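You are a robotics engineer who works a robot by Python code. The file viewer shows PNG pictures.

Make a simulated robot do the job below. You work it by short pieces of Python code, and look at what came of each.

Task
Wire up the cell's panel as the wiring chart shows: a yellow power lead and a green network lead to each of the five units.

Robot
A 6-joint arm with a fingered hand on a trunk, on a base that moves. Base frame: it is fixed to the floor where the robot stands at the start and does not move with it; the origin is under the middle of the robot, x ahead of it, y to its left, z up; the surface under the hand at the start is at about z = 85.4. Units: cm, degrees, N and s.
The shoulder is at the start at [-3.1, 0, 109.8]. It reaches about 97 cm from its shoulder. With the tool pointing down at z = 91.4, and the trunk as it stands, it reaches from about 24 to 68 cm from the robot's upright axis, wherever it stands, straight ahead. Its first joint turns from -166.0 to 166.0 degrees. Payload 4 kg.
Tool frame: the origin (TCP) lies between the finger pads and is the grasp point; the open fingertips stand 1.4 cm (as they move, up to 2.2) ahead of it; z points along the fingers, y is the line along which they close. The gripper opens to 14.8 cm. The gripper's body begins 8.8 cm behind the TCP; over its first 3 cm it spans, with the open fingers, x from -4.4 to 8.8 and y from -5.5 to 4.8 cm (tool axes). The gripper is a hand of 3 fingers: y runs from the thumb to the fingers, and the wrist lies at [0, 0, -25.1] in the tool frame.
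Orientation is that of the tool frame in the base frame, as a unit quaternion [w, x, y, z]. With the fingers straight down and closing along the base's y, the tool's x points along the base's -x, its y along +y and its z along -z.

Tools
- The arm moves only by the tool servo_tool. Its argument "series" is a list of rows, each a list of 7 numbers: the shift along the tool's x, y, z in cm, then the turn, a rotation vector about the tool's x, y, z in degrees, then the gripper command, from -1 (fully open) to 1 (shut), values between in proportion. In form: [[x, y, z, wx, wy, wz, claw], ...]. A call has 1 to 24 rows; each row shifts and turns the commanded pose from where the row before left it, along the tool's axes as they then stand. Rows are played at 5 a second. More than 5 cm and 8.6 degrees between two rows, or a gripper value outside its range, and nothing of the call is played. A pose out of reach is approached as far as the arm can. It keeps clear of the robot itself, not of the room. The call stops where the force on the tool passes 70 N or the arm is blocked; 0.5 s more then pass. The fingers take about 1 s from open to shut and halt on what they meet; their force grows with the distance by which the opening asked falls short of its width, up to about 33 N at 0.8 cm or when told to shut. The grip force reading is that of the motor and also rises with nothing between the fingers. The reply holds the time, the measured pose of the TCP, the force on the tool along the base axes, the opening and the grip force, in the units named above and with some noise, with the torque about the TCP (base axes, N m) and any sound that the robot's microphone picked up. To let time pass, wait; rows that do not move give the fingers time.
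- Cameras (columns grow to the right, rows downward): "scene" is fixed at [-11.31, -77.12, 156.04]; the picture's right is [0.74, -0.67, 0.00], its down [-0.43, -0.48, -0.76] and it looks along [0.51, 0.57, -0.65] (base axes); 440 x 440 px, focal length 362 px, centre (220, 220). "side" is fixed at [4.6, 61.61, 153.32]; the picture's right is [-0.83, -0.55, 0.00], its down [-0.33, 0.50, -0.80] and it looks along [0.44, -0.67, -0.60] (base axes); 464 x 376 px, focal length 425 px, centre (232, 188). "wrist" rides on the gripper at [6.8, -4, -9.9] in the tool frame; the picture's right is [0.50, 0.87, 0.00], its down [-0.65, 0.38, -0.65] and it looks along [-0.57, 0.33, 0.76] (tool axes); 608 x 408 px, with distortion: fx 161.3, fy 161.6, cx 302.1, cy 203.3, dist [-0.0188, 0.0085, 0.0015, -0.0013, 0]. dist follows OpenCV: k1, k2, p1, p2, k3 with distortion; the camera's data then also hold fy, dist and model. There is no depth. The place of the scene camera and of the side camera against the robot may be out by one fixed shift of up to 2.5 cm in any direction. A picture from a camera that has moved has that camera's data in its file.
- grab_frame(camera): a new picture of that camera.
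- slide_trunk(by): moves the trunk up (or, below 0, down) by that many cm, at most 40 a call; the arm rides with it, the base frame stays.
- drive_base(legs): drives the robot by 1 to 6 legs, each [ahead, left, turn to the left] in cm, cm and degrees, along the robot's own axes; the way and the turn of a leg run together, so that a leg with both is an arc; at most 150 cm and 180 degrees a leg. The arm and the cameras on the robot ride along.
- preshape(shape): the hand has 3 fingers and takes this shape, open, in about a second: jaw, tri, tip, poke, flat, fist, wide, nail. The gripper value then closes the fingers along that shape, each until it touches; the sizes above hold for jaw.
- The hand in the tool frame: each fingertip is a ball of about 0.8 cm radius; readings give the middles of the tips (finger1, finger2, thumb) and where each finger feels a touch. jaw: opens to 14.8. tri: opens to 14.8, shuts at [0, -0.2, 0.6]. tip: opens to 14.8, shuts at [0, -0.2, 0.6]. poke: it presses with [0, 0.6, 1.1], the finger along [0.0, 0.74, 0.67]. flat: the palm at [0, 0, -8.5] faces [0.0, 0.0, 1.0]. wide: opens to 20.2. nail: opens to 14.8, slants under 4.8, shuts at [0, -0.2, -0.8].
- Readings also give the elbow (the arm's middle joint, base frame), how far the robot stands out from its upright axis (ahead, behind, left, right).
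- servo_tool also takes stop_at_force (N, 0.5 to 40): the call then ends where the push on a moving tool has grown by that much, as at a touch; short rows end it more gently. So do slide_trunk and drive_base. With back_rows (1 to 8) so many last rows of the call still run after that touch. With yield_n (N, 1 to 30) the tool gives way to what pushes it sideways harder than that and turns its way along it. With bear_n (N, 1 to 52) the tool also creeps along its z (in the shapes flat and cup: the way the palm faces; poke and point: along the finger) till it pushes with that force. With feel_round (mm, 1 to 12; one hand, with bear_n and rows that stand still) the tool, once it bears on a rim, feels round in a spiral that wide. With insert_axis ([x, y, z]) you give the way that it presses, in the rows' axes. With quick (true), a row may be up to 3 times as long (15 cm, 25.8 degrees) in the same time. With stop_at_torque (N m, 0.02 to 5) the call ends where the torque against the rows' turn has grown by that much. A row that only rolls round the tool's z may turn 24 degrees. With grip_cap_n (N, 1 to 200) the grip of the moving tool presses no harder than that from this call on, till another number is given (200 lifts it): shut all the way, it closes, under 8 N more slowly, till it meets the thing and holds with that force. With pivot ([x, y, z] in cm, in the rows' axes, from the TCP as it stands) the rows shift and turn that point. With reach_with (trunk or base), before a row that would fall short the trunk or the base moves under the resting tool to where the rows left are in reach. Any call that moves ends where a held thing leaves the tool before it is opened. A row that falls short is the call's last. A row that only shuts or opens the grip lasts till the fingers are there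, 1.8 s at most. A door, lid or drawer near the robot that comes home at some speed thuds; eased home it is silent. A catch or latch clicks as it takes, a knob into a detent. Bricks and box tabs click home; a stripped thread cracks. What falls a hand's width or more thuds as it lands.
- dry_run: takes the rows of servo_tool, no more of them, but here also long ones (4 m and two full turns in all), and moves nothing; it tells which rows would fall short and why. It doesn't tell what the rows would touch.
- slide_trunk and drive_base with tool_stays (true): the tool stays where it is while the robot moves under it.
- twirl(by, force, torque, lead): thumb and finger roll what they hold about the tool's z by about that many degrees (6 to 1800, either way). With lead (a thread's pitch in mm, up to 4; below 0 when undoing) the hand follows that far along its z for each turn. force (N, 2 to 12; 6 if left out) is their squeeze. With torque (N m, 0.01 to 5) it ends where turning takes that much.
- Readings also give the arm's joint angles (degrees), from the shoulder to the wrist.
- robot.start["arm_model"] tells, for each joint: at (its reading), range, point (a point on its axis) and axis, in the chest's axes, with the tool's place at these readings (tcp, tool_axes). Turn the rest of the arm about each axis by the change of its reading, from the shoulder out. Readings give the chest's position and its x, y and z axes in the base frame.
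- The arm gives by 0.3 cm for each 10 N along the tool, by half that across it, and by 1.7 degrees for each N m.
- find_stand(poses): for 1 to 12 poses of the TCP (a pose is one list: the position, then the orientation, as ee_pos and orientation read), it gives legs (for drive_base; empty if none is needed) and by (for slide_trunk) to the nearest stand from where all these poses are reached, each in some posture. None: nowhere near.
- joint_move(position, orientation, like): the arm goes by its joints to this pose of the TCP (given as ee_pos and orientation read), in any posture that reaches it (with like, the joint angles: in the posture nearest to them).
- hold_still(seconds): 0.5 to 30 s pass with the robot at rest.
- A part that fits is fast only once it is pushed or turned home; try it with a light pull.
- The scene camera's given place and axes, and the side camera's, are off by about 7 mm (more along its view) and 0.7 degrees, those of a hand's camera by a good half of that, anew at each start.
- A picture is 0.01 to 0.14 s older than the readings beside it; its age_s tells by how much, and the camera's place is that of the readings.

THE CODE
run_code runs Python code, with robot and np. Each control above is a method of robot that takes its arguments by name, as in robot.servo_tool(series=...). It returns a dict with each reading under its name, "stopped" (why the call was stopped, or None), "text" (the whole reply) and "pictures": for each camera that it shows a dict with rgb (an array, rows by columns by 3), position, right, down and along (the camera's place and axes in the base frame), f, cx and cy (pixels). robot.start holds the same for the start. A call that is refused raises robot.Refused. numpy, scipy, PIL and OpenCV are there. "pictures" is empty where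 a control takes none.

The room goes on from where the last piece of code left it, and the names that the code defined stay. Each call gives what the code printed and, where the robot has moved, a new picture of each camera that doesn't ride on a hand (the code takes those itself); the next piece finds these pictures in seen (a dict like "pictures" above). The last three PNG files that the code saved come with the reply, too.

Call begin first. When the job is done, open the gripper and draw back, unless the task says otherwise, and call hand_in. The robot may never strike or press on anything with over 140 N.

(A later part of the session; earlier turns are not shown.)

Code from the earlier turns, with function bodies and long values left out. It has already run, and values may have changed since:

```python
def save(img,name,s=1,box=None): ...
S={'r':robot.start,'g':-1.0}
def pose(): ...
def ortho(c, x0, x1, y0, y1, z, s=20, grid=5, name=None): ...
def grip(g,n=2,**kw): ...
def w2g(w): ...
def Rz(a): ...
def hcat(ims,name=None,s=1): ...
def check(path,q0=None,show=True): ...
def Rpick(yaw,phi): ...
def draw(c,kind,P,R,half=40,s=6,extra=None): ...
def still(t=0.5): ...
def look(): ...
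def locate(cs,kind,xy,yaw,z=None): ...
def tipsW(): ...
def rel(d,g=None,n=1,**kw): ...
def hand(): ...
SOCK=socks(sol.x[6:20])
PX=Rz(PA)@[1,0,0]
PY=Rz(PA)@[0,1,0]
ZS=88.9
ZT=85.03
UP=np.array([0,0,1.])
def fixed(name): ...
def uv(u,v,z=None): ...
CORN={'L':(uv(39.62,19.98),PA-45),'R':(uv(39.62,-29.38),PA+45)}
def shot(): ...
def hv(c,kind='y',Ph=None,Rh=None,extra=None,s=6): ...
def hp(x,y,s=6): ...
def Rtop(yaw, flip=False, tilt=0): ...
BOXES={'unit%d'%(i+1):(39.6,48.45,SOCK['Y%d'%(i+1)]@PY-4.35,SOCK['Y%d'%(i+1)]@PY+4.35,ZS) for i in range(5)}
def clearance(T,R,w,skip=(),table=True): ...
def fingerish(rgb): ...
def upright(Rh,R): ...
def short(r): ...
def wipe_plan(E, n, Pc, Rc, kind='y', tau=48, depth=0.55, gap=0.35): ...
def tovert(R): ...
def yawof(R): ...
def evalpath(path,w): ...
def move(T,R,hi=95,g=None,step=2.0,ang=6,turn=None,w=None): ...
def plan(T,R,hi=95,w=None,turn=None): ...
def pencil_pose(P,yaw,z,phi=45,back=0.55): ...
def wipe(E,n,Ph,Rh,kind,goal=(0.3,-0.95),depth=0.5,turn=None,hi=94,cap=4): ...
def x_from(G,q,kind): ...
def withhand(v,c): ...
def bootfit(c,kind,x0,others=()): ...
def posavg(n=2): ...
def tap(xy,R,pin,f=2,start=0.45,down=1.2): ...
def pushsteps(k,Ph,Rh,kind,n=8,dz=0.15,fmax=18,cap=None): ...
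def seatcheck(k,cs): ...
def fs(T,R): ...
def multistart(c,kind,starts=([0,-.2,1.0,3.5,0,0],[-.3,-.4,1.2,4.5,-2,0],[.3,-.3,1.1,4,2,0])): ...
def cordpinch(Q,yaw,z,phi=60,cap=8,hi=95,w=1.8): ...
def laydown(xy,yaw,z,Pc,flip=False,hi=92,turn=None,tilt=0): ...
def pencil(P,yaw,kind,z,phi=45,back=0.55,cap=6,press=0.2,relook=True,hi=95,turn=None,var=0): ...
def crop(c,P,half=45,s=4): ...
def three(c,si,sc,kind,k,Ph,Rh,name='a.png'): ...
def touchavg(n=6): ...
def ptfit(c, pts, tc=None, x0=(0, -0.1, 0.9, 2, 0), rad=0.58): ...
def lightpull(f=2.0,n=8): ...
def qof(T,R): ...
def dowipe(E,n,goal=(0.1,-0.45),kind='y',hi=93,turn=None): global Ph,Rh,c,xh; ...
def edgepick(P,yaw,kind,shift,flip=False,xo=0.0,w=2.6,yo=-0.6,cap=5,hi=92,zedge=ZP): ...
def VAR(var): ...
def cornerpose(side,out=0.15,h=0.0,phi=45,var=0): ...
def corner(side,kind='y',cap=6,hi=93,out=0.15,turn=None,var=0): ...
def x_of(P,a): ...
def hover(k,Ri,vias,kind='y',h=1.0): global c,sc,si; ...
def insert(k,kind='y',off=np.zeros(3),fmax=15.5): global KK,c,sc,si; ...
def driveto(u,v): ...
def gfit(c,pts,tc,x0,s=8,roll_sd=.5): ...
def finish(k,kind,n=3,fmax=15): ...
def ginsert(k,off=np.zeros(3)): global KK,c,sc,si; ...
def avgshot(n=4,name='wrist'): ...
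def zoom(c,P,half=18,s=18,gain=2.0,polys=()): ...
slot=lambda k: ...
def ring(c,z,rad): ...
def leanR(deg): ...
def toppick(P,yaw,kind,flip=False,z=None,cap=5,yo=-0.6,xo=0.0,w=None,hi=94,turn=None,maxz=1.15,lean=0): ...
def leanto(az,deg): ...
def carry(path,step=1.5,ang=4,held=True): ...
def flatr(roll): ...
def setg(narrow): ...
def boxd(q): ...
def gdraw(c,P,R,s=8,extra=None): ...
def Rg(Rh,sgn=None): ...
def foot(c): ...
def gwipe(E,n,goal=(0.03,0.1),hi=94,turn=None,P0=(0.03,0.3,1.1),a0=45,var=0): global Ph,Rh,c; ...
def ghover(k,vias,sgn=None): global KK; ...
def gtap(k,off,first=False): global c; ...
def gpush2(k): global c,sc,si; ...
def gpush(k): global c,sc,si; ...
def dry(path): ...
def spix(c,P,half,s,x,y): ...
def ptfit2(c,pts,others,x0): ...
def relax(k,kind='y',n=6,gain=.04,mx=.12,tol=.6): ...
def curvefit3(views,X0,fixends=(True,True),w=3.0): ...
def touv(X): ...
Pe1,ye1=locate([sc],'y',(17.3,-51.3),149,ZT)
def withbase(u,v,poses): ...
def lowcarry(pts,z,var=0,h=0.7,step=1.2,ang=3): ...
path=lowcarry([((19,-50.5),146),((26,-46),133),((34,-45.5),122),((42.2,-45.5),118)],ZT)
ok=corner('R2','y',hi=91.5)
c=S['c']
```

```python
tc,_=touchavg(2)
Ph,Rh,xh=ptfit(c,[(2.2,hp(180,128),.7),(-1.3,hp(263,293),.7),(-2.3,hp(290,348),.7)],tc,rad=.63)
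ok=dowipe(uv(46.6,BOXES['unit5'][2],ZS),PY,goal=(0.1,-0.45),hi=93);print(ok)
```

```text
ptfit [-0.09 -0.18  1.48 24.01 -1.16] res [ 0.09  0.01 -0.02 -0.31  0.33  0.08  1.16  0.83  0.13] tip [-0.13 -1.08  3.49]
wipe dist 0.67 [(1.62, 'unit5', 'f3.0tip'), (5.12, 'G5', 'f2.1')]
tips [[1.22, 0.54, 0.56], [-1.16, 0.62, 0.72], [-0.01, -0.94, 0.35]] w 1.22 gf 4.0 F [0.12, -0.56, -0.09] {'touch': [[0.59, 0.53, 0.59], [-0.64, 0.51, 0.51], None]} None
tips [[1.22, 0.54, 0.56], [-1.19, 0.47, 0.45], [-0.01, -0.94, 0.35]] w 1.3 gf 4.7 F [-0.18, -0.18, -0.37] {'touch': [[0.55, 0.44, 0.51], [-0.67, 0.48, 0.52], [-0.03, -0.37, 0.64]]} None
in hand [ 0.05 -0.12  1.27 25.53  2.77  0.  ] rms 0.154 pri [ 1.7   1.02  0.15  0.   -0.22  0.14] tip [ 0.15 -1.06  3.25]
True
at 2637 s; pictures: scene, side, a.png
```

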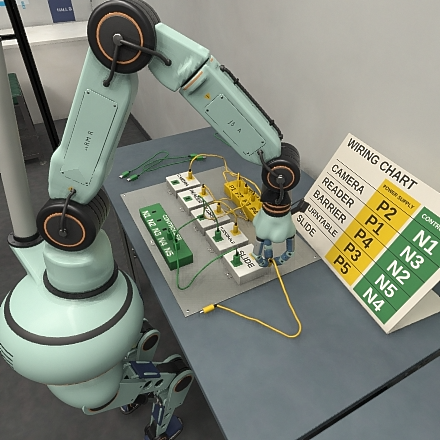

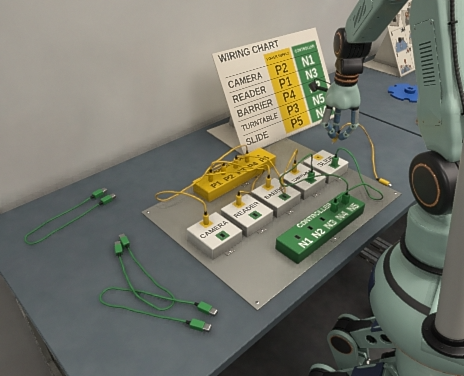

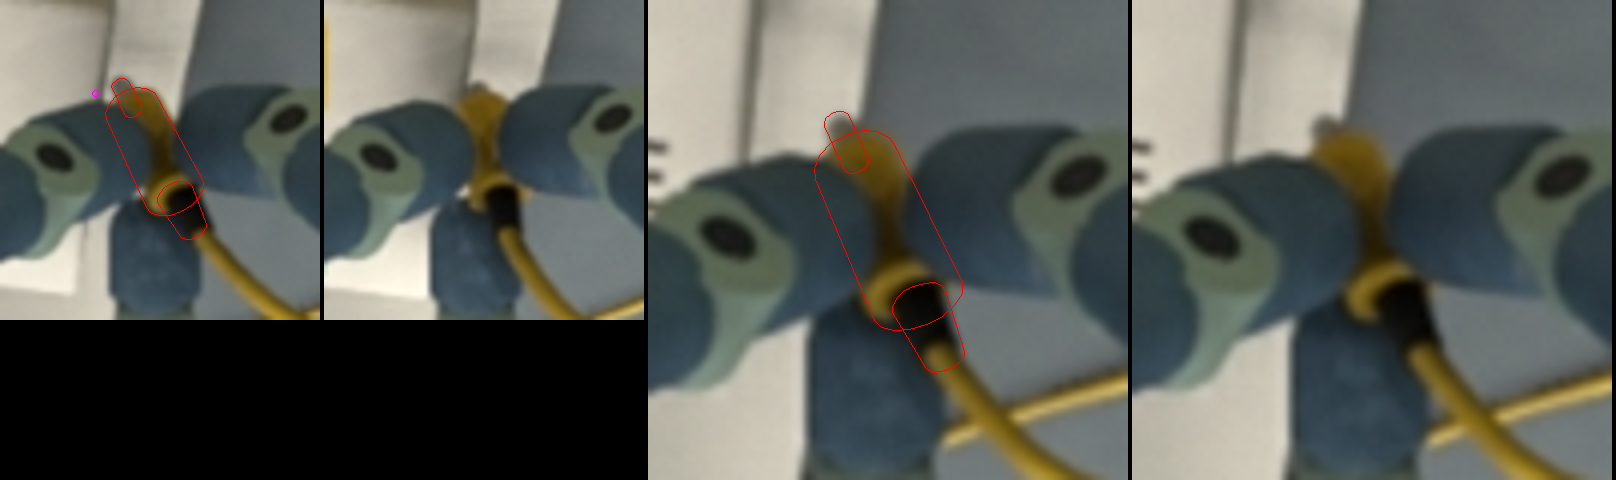

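```python
tc,_=touchavg(3)
Ph,Rh,xh=ptfit(c,[(2.2,hp(194,129),.7),(-1.3,hp(260,292),.7),(-2.3,hp(290,348),.7)],tc,rad=.63)
Ri=upright(Rh,Rtop(-14));pin=Ph+2.2*Rh[:,0];T=SOCK['Y5']-Ri@pin;print(clearance(T-UP*1.1,Ri,1.3),qof(T,Ri))
p0=pose()[0]
hover('Y5',Ri,[[p0[0],p0[1],95.5]],h=1.0)
```

```text
ptfit [-0.03 -0.12  1.45 20.29 -0.8 ] res [-0.1   0.05  0.82 -0.16 -0.5   0.03 -0.2  -0.35 -0.38] tip [-0.06 -0.89  3.52]
[(0.64, 'unit5', 'f3.0tip'), (1.59, 'G5', 'f2.1')] (array([ 21.,   9.,   0., 127., -29.,  36., 108.]), np.float64(0.0), 20)
tips [[1.22, 0.54, 0.56], [-1.25, 0.48, 0.54], [0.01, -1.09, 0.39]] w 1.27 gf 5.3 F [0.24, -0.16, -0.05] {'touch': [[0.62, 0.46, 0.47], [-0.55, 0.41, 0.38], [-0.06, -0.31, 0.64]]} None
sockoff [-0.03 -0.02  0.  ]
at 2646 s; pictures: scene, side, a.png
```

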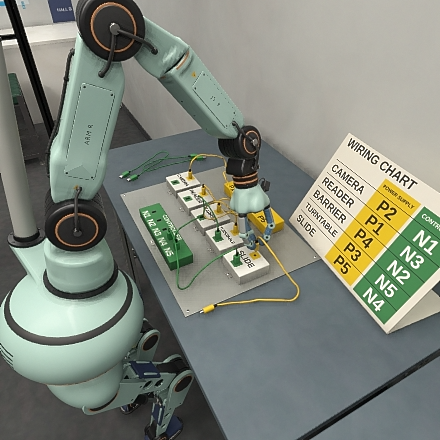

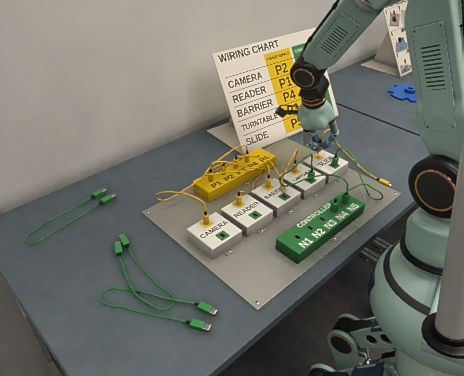

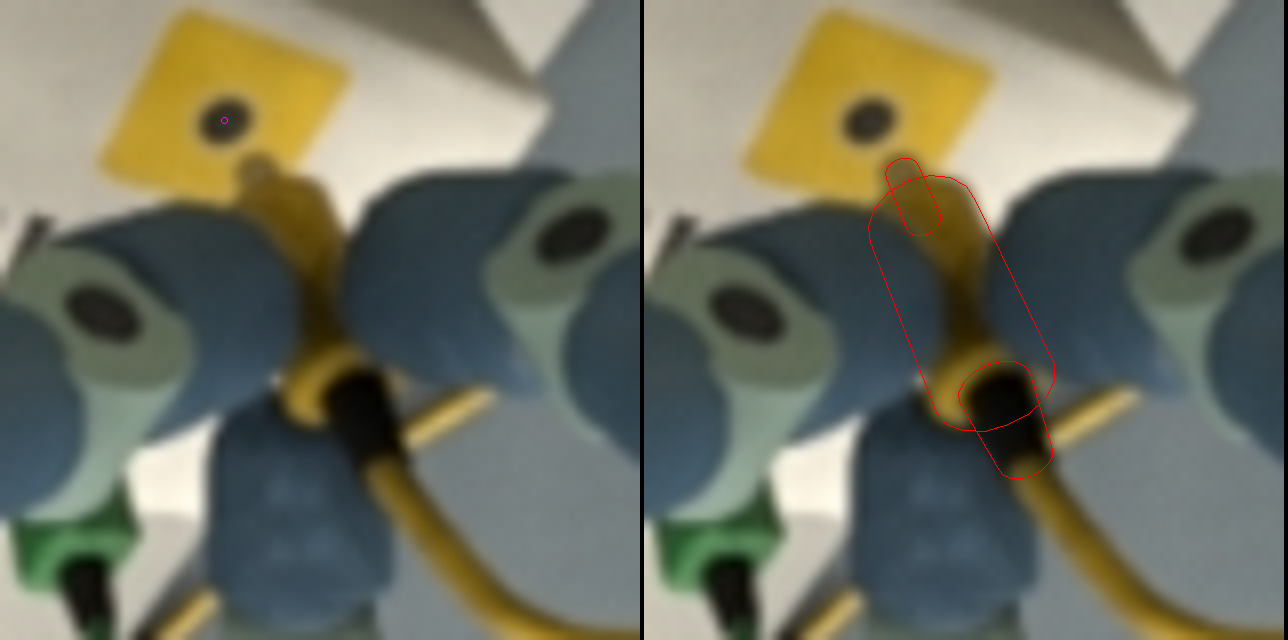

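```python
print(insert('Y5'));save(c['rgb'],'c.png',2)
```

```text
tap at [0. 0.] -> tip off [ 0.01  0.03 -0.15] F [-0.65 -0.17 -0.61] stopped
tip [-0.01  0.01 -0.28] F [-0.58  0.08  3.1 ] gf 10.1 tips [ 1.21  0.43  0.54 -1.26  0.41  0.45 -0.07 -0.96  0.37] []
tip [ 0.08 -0.05 -0.48] F [-0.56 -0.01  4.82] gf 10.0 tips [ 1.21  0.43  0.54 -1.26  0.41  0.45 -0.07 -0.96  0.37] []
tip [ 0.1   0.   -0.54] F [-0.85 -0.14  6.56] gf 10.2 tips [ 1.1   0.55  0.52 -1.12  0.55  0.52 -0.02 -0.89  0.32] []
tip [ 0.06 -0.05 -0.74] F [-1.21 -0.25  8.45] gf 9.8 tips [ 1.11  0.52  0.35 -1.18  0.46  0.57 -0.02 -0.89  0.32] []
tip [ 0.12  0.01 -0.79] F [-1.07  0.18 10.81] gf 10.1 tips [ 1.15  0.65  0.42 -1.17  0.64  0.48  0.   -0.8   0.32] []
tip [-0.04  0.05 -1.1 ] F [-1.43 -0.38  8.72] gf 9.7 tips [ 1.13  0.5   0.36 -1.22  0.52  0.52  0.01 -0.81  0.3 ] ['heard: snap']
tip [ 0.02  0.04 -1.23] F [-1.46  0.27 10.28] gf 10.6 tips [ 1.13  0.5   0.36 -1.22  0.52  0.52  0.01 -0.81  0.3 ] []
tip [ 0.09  0.   -1.2 ] F [-1.99  0.31 13.08] gf 9.8 tips [ 1.13  0.5   0.36 -1.2   0.58  0.42  0.01 -0.81  0.3 ] []
tip [ 0.06  0.04 -1.5 ] F [-1.86  1.9  15.07] gf 9.9 tips [ 1.11  0.48  0.46 -1.17  0.49  0.47  0.03 -0.69  0.25] []
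pull F [-1.81, 2.05, -2.26] after 4 steps
True
at 2671 s; pictures: scene, side, a.png, c.png
```

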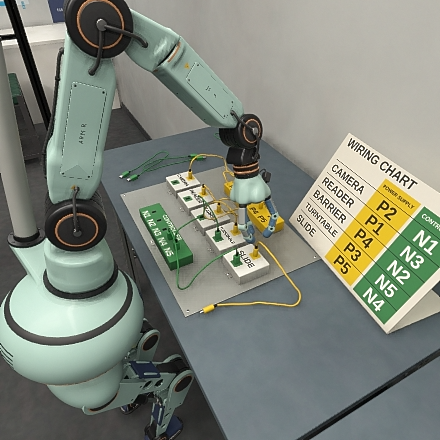

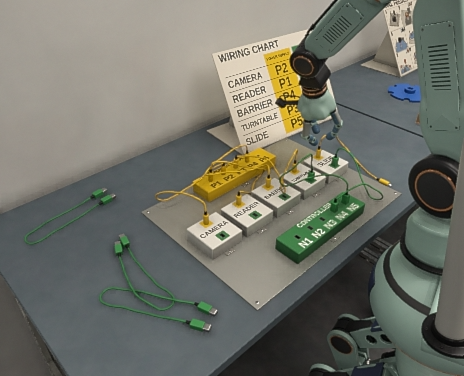

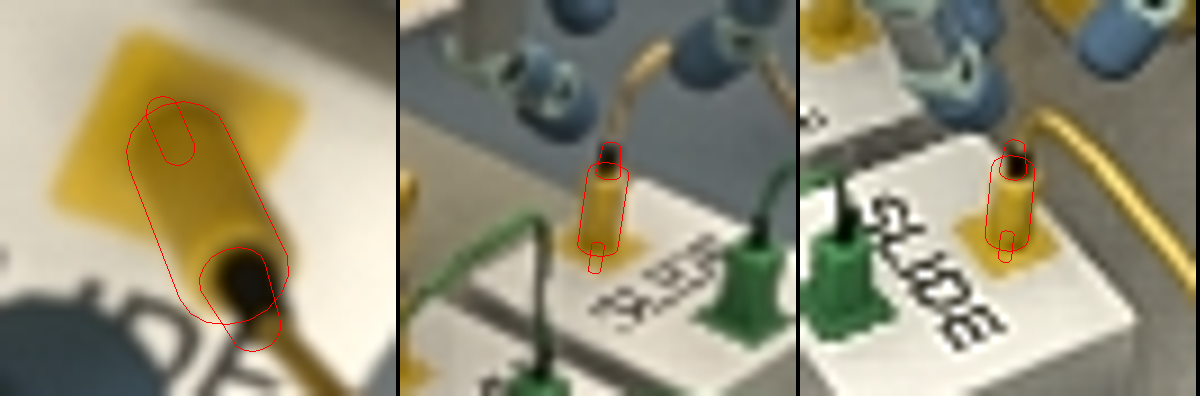

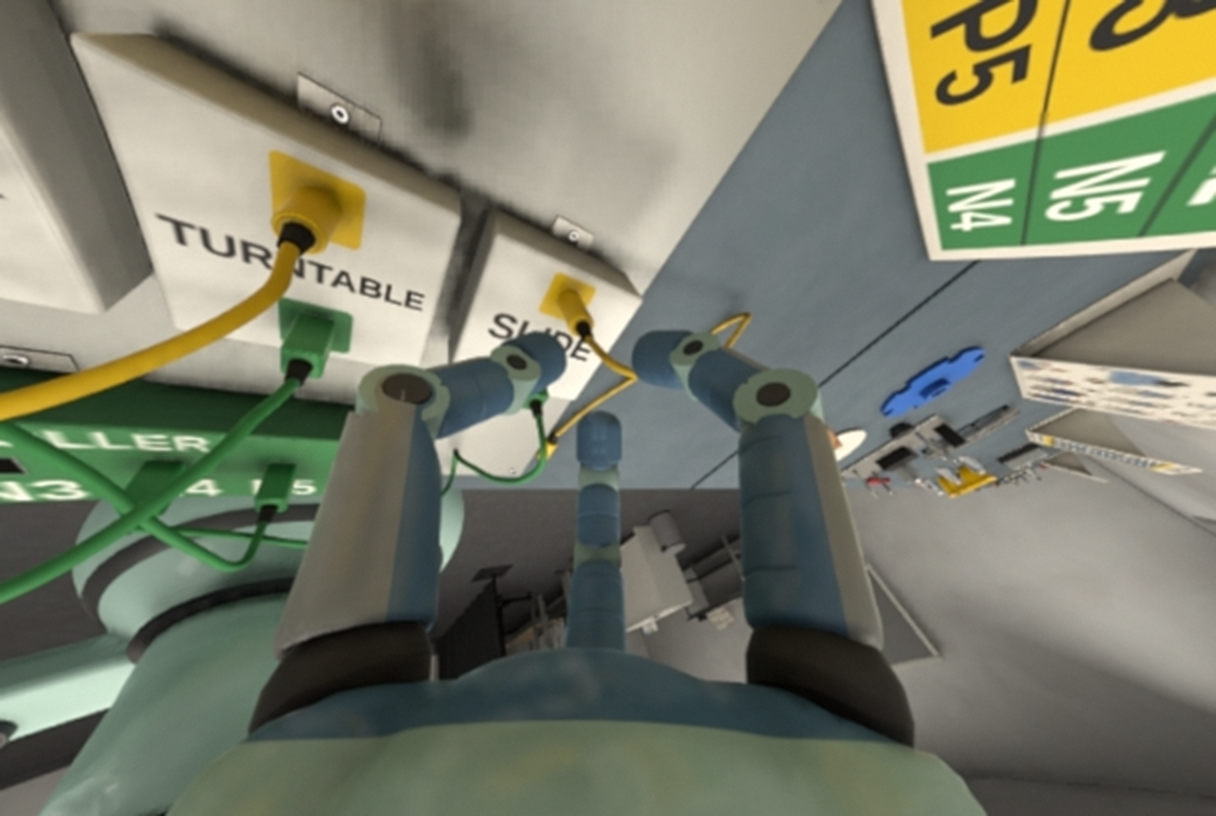

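```python
r=rel(UP*7,None,4,stop_at_force=3)
sc=avgshot(3,'scene');ortho(sc,10,60,-65,-25,ZT+.5,18,5,'a.png')
R=Rtop(60);T=np.array([24,-42,97.]);print(qof(T,R));move(T,R,hi=103);c=avgshot(2);ortho(c,12,32,-50,-30,ZT+.6,35,2,'b.png');save(c['rgb'],'c.png',2)
```

```text
(array([ 60.,  -0.,   0., 132.,  12.,  44., -38.]), np.float64(0.0), 15)
at 2679 s; pictures: scene, side, a.png, b.png, c.png
```

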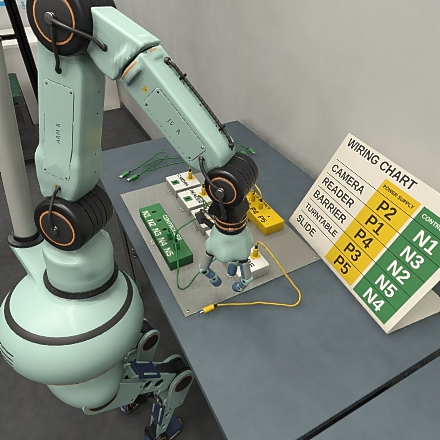

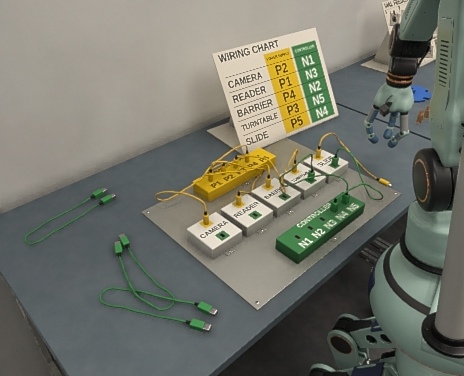

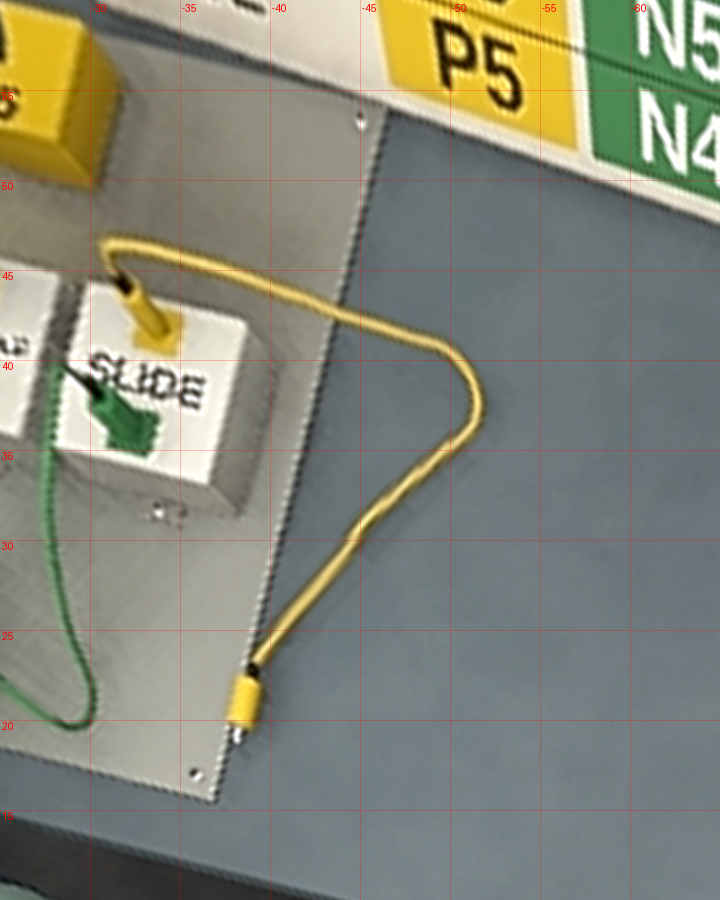

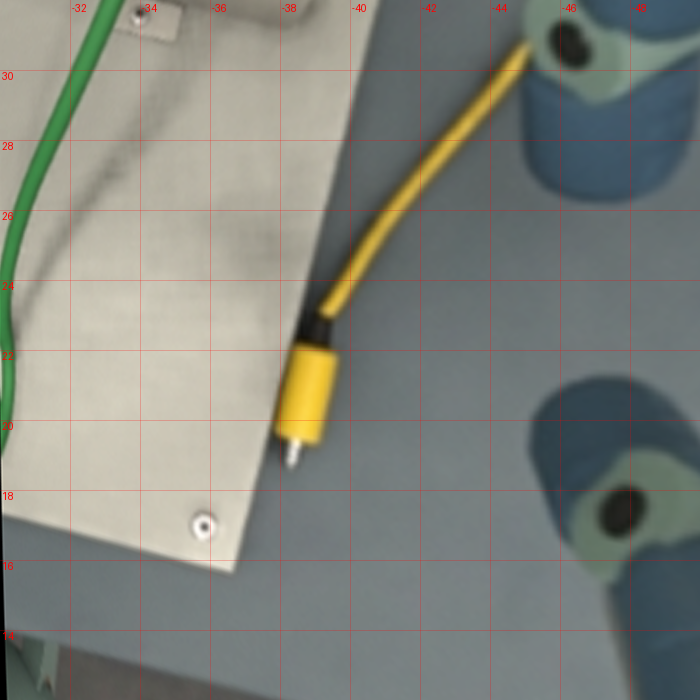

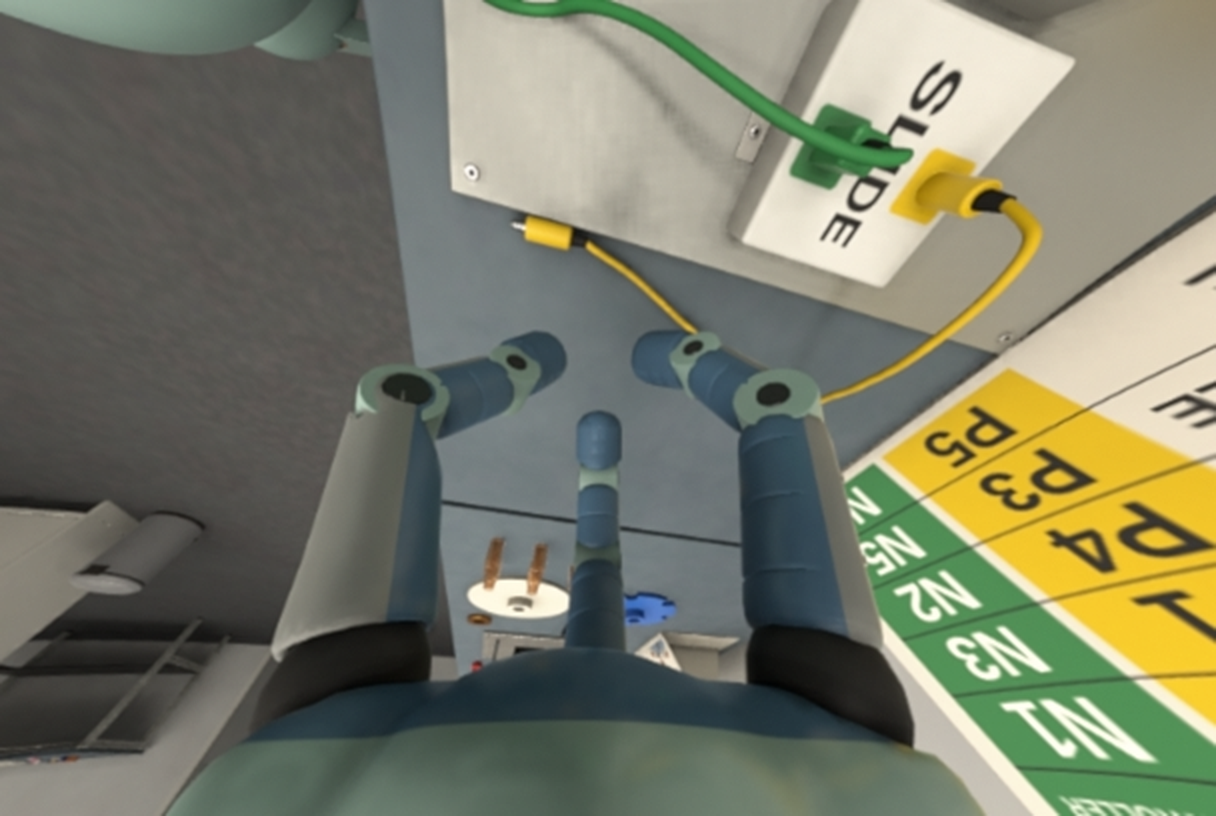

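```python
P,yw=locate([c],'y',(20.8,-38.75),167,ZT);print(touv(P))
rel(UP*4,None,2);driveto(8,-9);still()
R=Rtop(yw);T=np.array([P[0],P[1],ZT+1.5]);print(qof(T,R),qof(uv(40,-33.3,ZT+1.5),Rtop(76)),clearance(T+UP*.37,R,2.4))
move(T+UP*6,R,hi=100,g=w2g(4),w=4);c=look();P2,y2=locate([c],'y',P[:2],yw,ZT);draw(c,'y',P2,Rz(y2),40,6).save('a.png')
```

```text
plug [ 20.83 -38.72  85.63] yaw 167.4 rms 0.214
[ 29.75 -32.37  85.63]
base [6.0, -10.82, 0.4] uv 8.486606401688794 -9.002772449796495 None
(array([  58.,   14.,    0.,  137.,   19.,   25., -152.]), np.float64(0.0), 10) (array([ 49.,  21.,   0., 121.,  14.,  33., -46.]), np.float64(0.0), 26) [(0.13, 'panel', 'f1.0tip'), (1.15, 'table', 'f1.0')]
plug [ 20.99 -38.85  85.63] yaw 167.6 rms 0.229
at 2688 s; pictures: scene, side, a.png
```

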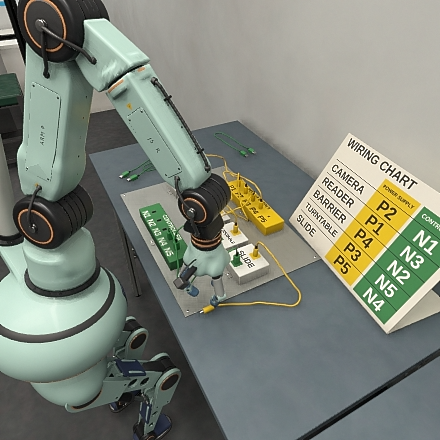

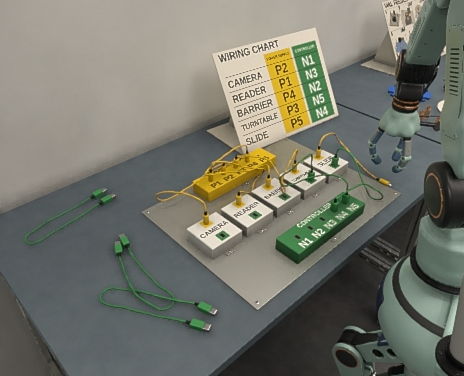

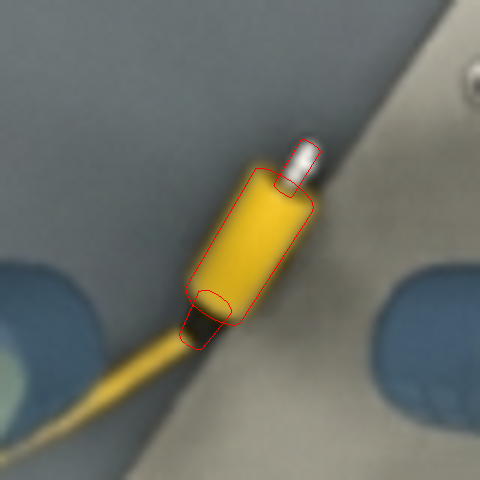

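```python
P=(P+P2)/2;ok=edgepick(P,167.5,'y',-PY*1.9,w=2.4,yo=-0.55,hi=89);print(ok);c=shot();hcat([hv(S['c0'],s=6),hv(c,s=6)],'a.png')
```

```text
down [1.38 1.36 1.35] [[1.65, 0.88, 1.61], None, None]
down [1.01 0.88 0.87] [None, None, [0.06, -2.24, 1.52]]
tips [[1.16, 0.8, 0.45], [-1.3, 0.79, 0.45], [0.02, -1.63, 0.6]] w 1.67 gf 4.8 F [0.03, 0.09, 0.09] {'touch': [[1.12, 0.13, 0.66], [-1.01, 0.23, 0.64], [0.07, -0.96, 0.85]]} None
True
at 2699 s; pictures: scene, side, a.png
```

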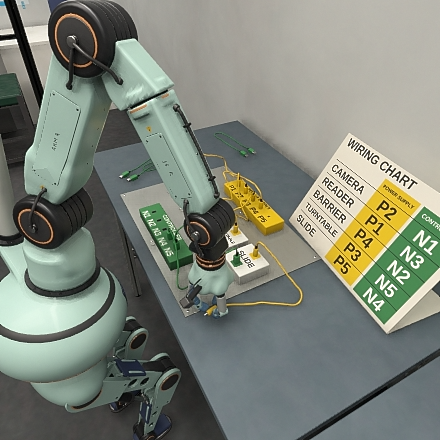

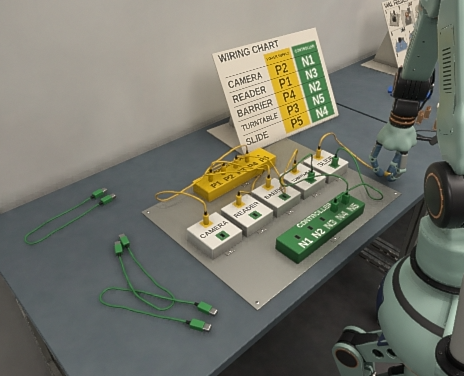

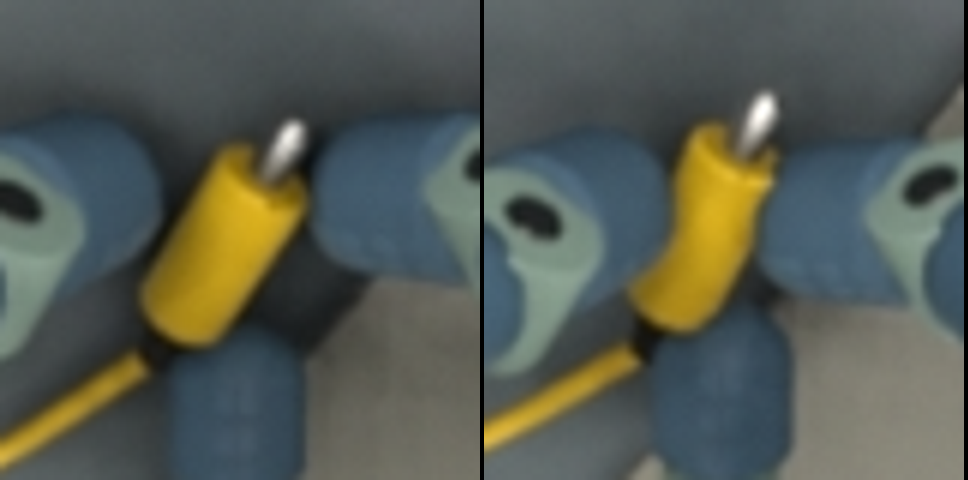

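```python
Pc=np.array([0,-.4])
def TT(u,v,yaw,h): R=Rtop(yaw);return uv(u,v,ZT+.87+h)-R@[Pc[0],Pc[1],.6],R
path=[TT(31,-36,150,1.0),TT(35,-37,118,1.0),TT(39.5,-36.5,92,1.0),TT(40.5,-34.7,80,1.0)]
print([clearance(T,R,1.7)[0] for T,R in path],clearance(*TT(40.5,-34.7,80,0),3.0),check(path,show=False))
ok=carry(path,step=1.2,ang=5);hand();sc0=fixed('scene')
if ok:
    r=rel([0,0,-1.4],None,8,stop_at_force=2);print('laid: tips',tipsW()[:,2]-ZT,r.get('touch'))
    grip(w2g(2.1),3);c1=look();grip(w2g(2.6),2);c2=look();rel([0,0,4],None,4);c=look();sc=fixed('scene')
    hcat([hv(c1,s=5),hv(c2,s=5),ortho(c,22,42,-52,-34,ZT+.6,22,2)],'a.png');ortho(sc,15,60,-70,-25,ZT+.5,16,5,'b.png')
```

```text
[(1.74, 'table', 'f1.0'), (1.74, 'table', 'f1.0'), (1.74, 'table', 'f1.0'), (1.02, 'unit5', 'f1.1')] [(0.12, 'panel', 'f1.0tip'), (0.21, 'unit5', 'f1.1')] True
tips [[1.3, 0.73, 0.51], [-1.3, 0.79, 0.45], [0.02, -1.63, 0.6]] w 1.61 gf 4.9 F [-0.6, 0.1, 0.2] {'touch': [[1.22, 0.11, 0.8], [-1.05, 0.3, 0.72], [0.08, -1.06, 0.82]]} None
laid: tips [0.96 1.03 0.89] [[1.14, 0.03, 0.69], [-0.96, 0.3, 0.69], [0.08, -0.98, 0.82]]
at 2712 s; pictures: scene, side, a.png, b.png
```

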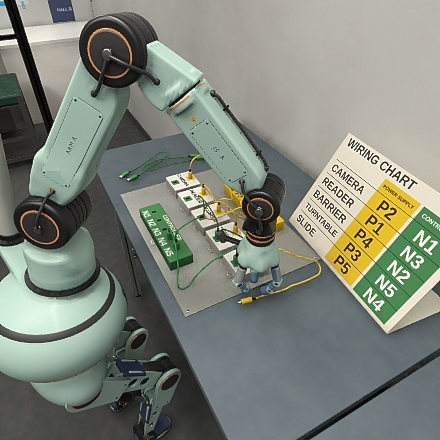

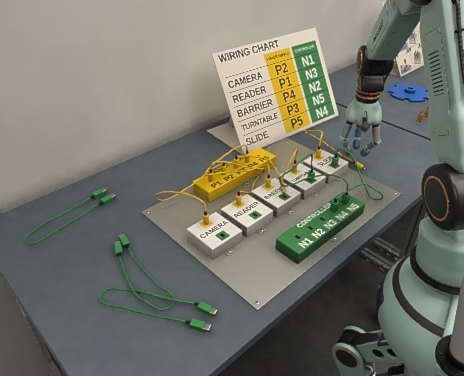

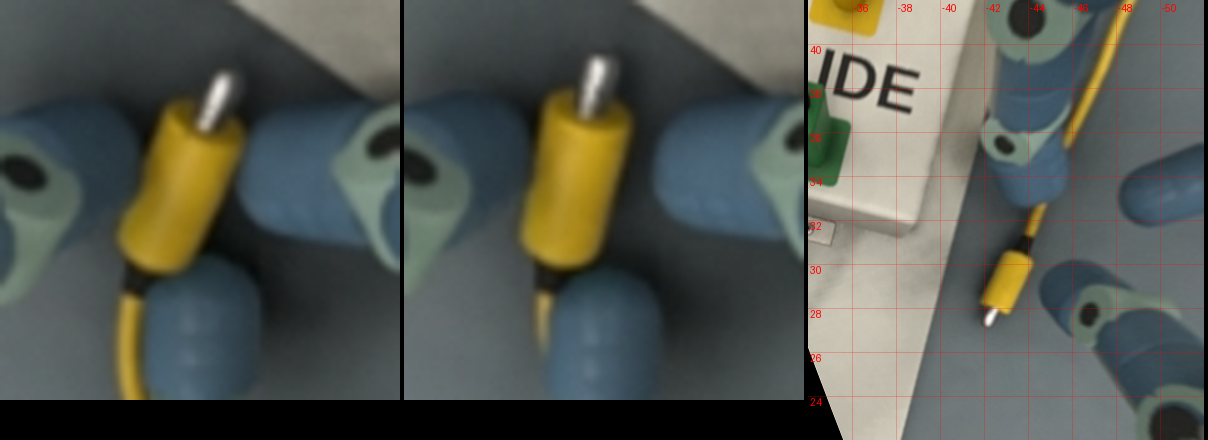

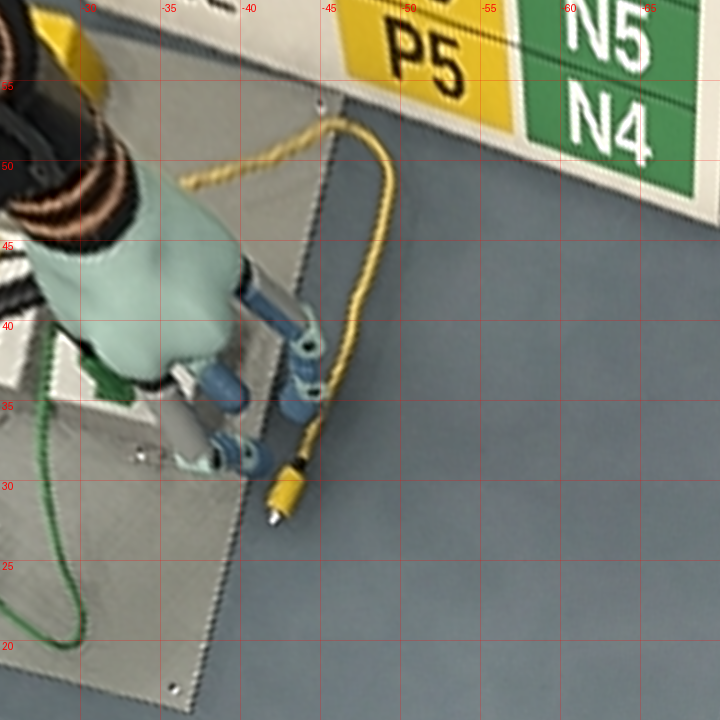

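```python
rel(UP*3,None,2);robot.hold_still(seconds=1.5);c=look();sc=avgshot(2,'scene');P,yw=locate([c],'y',(29.2,-43.0),155,ZT);print(touv(P))
for dy in (0,-10,-20):
    T,R=pencil_pose(P,yw+dy,ZT);print(dy,clearance(T,R,2.35,table=False),clearance(T,R,1.75,table=False),clearance(T+UP*5,R,5.5,table=False),qof(T,R))
hcat([draw(c,'y',P,Rz(yw),40,6)],'a.png')
```

```text
plug [ 29.09 -43.1   85.63] yaw 154.2 rms 0.195
[ 38.83 -34.58  85.63]
0 [(0.16, 'panel', 'f1.0'), (0.49, 'unit5', 'f1.2')] [(0.37, 'panel', 'f1.0'), (0.59, 'unit5', 'f1.2')] [(1.75, 'unit5', 'f1.0'), (3.73, 'Y5', 'f1.2')] (array([ 43.,  47.,   0.,  82.,  -7.,  87., -16.]), np.float64(0.0), 28)
-10 [(0.54, 'panel', 'f1.0'), (1.66, 'unit5', 'f1.2')] [(0.74, 'panel', 'f1.0'), (1.74, 'unit5', 'f1.2')] [(2.16, 'unit5', 'f1.0tip'), (3.79, 'panel', 'f1.0tip')] (array([ 46.,  48.,   0.,  80.,  -2.,  89., -12.]), np.float64(0.0), 26)
-20 [(0.96, 'panel', 'f1.0'), (2.89, 'unit5', 'f1.2')] [(1.14, 'panel', 'f1.0'), (2.96, 'unit5', 'f1.2')] [(2.6, 'unit5', 'f1.0tip'), (3.85, 'panel', 'f1.0tip')] (array([49., 49.,  0., 79.,  3., 91., -7.]), np.float64(0.0), 24)
at 2715 s; pictures: scene, side, a.png
```

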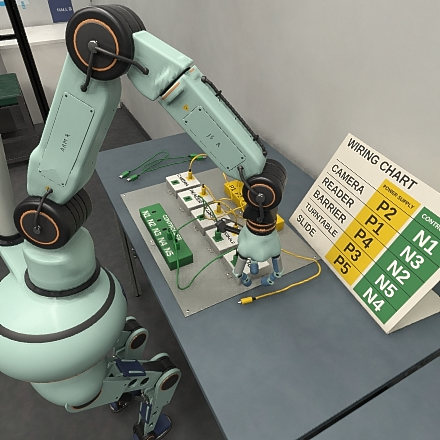

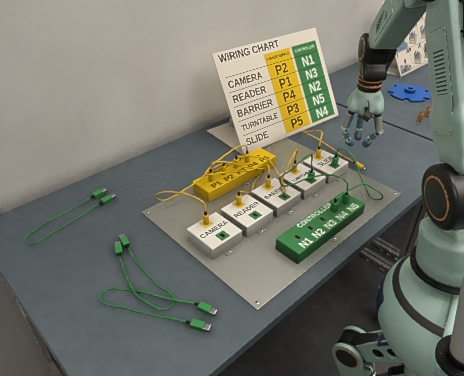

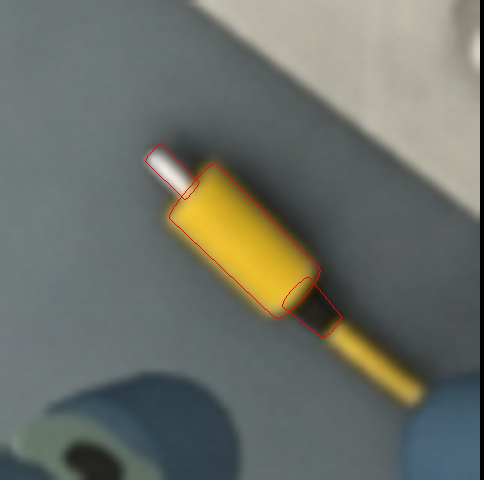

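```python
ok=pencil(P,150,'y',ZT,hi=97);print(ok)
```

```text
clear [(0.31, 'panel', 'f1.0'), (0.97, 'unit5', 'f1.2')]
plug [ 29.01 -43.06  85.63] yaw 152.9 rms 0.094
down [1.04 0.93 2.69] [[1.1, 1.18, 1.45], [-1.06, 1.11, 1.53], None]
tips [[1.2, 0.51, 0.64], [-1.12, 0.53, 0.56], [-0.01, -0.6, 0.4]] w 0.54 gf 5.8 F [-0.04, -0.17, -0.2] {'touch': [[0.64, 0.64, 0.73], [-0.62, 0.51, 0.75], [-0.06, -0.11, 0.78]]} None
True
at 2730 s; pictures: scene, side, a.png
```

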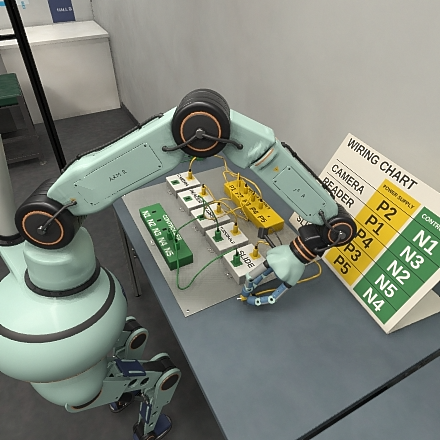

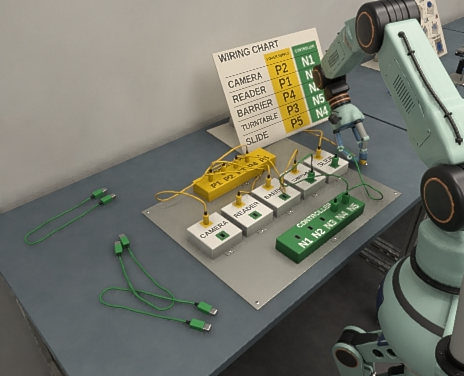

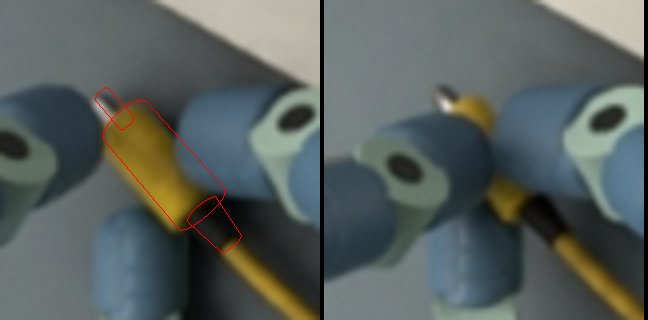

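```python
CORN['R2']=(uv(48.45,BOXES['unit5'][2],ZS),126.)
path=lowcarry([(uv(44,-35.5)[:2],140),(uv(50.8,-33.5)[:2],128)],ZT,h=2.0)
T,Rc=cornerpose('R2',out=3.5,h=1.2);path.append((T,Rc));T,Rc=cornerpose('R2',out=.2,h=1.2);print(clearance(T,Rc,.6),check(path+[(T,Rc)],show=False))
ok=carry(path,step=1.3,ang=3.5)
if ok:
    ok=corner('R2','y',hi=pose()[0][2],out=.2);print(ok);c=S['c']
    if ok: Ph,Rh,xh=multistart(c,'y');hcat(S['ims']+[hv(c,'y',Ph,Rh,s=6),hv(c,s=6)],'a.png')
    else: hcat(S['ims']+[hv(c,s=6)],'a.png')
else: c=shot()
save(c['rgb'],'c.png',2)
```

```text
True [(2.86, 'panel', 'f1.0tip'), (1.74, 'panel', 'f1.0tip')]
[(1.4, 'unit5', 'f1.0tip'), (2.34, 'Y5', 'f3.0tip')] True
clear [(0.53, 'unit5', 'f1.0tip'), (2.13, 'Y5', 'f3.0tip')]
on corner [-0.01 -0.17  0.96]
sunk [0.42 0.39 1.76] [None, None, [0.03, -0.8, 0.93]] [0.9, -0.9, 8.9] None
tips [[1.21, 0.47, 0.65], [-1.25, 0.47, 0.59], [-0.03, -1.18, 0.4]] w 1.36 gf 5.8 F [0.49, -0.96, 5.63] {'touch': [[0.74, 0.46, 0.66], [-0.58, 0.47, 0.56], [0.02, -0.85, 0.89]]} None
tips [[1.32, 0.36, 0.53], [-1.25, 0.47, 0.59], [0.01, -0.99, 0.39]] w 1.19 gf 6.2 F [-0.29, 0.17, 0.12] {'touch': [[0.66, 0.41, 0.48], [-0.64, 0.48, 0.59], [0.02, -0.6, 0.83]]} None
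True
in hand [-0.01 -0.26  1.26 36.16 -0.05 -0.02] rms 0.186 pri [ 2.9   1.76 -0.35 -0.02  0.06 -0.  ] tip [-0.01 -1.55  3.03]
at 2744 s; pictures: scene, side, a.png, c.png
```

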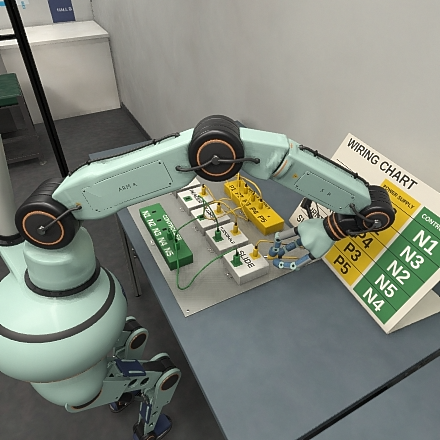

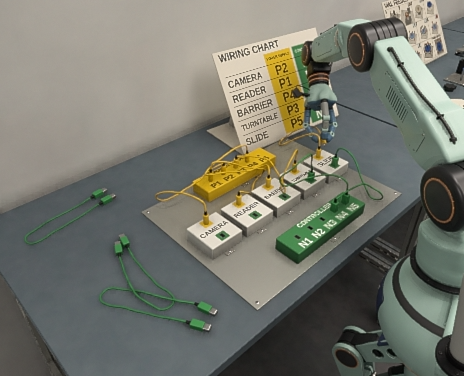

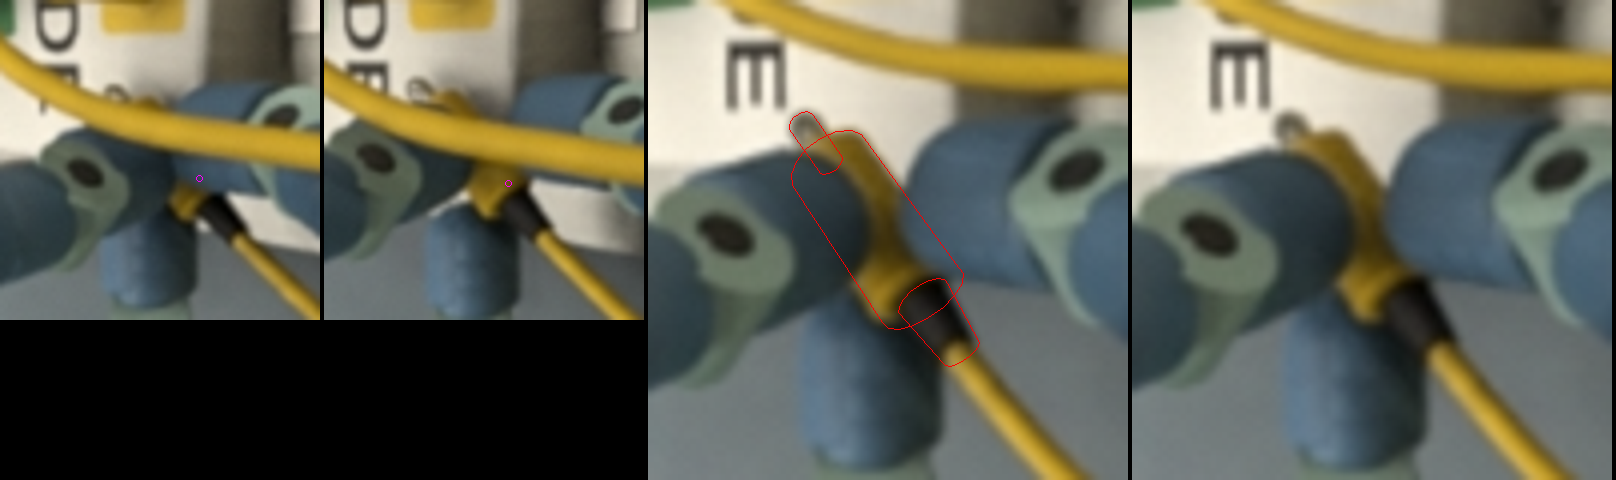

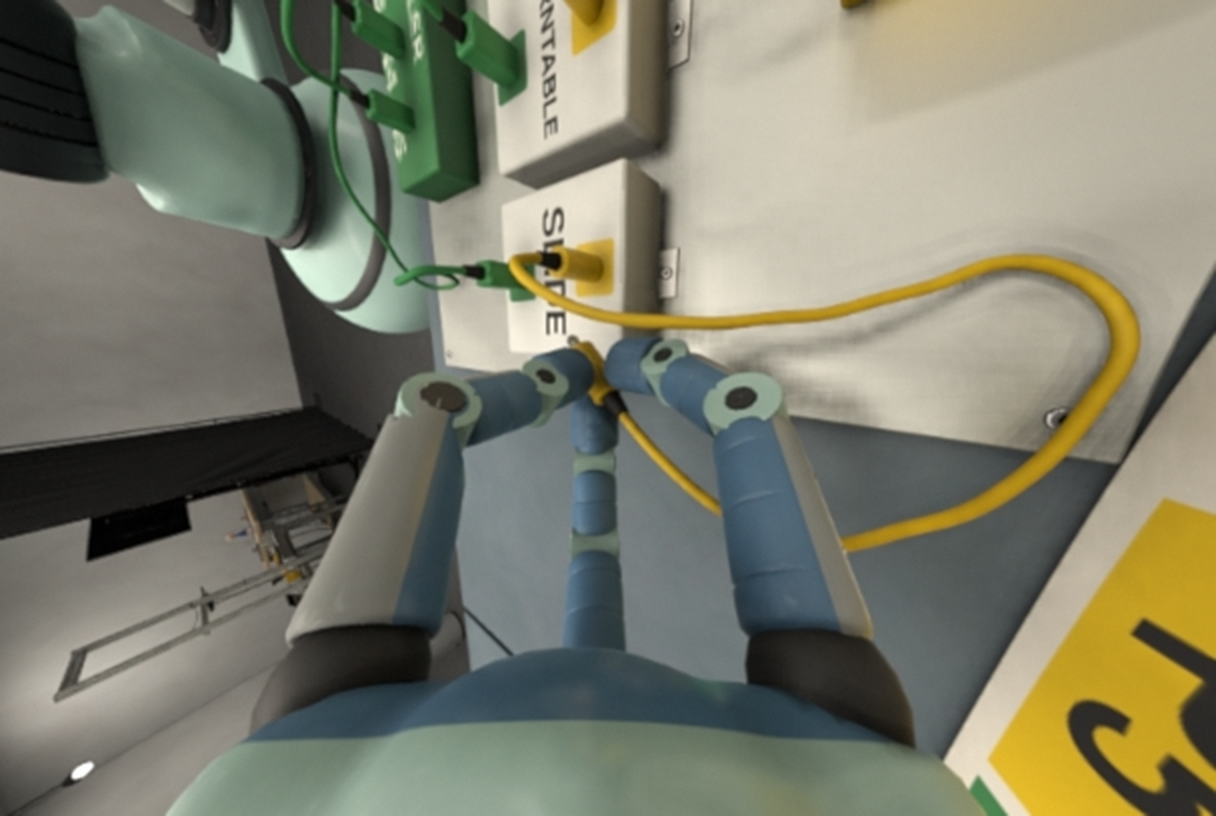

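```python
tc,_=touchavg(2)
Ph,Rh,xh=ptfit(c,[(2.2,hp(158,126),.7),(-1.3,hp(266,290),.7),(-2.3,hp(308,347),.7)],tc,rad=.63)
p0,R0=pose();path=[(p0+UP*3.5+PX*1,R0),(uv(54,-26,97.5),Rpick(100,70)),(uv(58,-20,96.5),Rtop(-14))]
print(check(path),[clearance(T,R,1.2)[0] for T,R in path]);ok=carry(path,step=1.5,ang=4)
if ok: ok=dowipe(uv(58.3,-17.05,ZS),PY,goal=(0.1,-0.3),hi=94);print(ok)
save(c['rgb'],'c.png',2)
```

```text
ptfit [-0.04 -0.26  1.41 31.65 -2.84] res [ 0.22 -0.08  1.12 -0.22  0.11 -0.63  1.72  0.48 -0.31] tip [-0.15 -1.42  3.28]
[ 41.7 -42.1  95.6] [ 44.  53.   0.  53.  13. 113.   8.] margin 2 err 0.00 j6min 113
[ 45.9 -38.5  97.5] [41. 30.  0. 82. 19. 77. 32.] margin 20 err 0.00 j6min 77
[ 51.3 -33.7  96.5] [27. 23.  0. 91.  5. 57. 75.] margin 50 err 0.00 j6min 57
True [(5.39, 'Y5', 'f3.0tip'), (6.6, 'Y5', 'f2.0tip'), (6.38, 'psu', 'f3.0tip')]
wipe dist 1.14 [(1.44, 'psu', 'f3.0tip'), (4.45, 'P4', 'f3.2')]
goto: err 0.39 cm 0.6 deg pos [51.95, -32.06, 91.98] F [-0.9, -0.7, 0.4] w 1.27 gf 4.1 q [24.5, 26.5, 0.0, 94.3, 4.8, 50.2, 90.1] stop: stopped in row 1: the held thing left the tool; the commanded pose is now the measured one
tips [[1.18, 0.49, 0.61], [-1.2, 0.48, 0.63], [-0.02, -1.11, 0.42]] w 1.27 gf 4.0 F [-0.55, -0.75, 0.02] {'touch': [[0.62, 0.46, 0.59], [-0.67, 0.51, 0.63], None]} None
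tips [[1.16, 0.54, 0.61], [-1.22, 0.51, 0.51], [0.0, -1.01, 0.38]] w 1.15 gf 5.0 F [0.04, 0.11, 0.21] {'touch': [[0.62, 0.49, 0.61], [-0.62, 0.52, 0.73], [-0.01, -0.5, 0.76]]} None
in hand [ 0.02 -0.28  1.27 39.79  3.36 -0.  ] rms 0.148 pri [ 1.31  0.65 -0.04 -0.    0.49  0.17] tip [ 0.14 -1.69  2.96]
True
at 2761 s; pictures: scene, side, a.png, c.png
```

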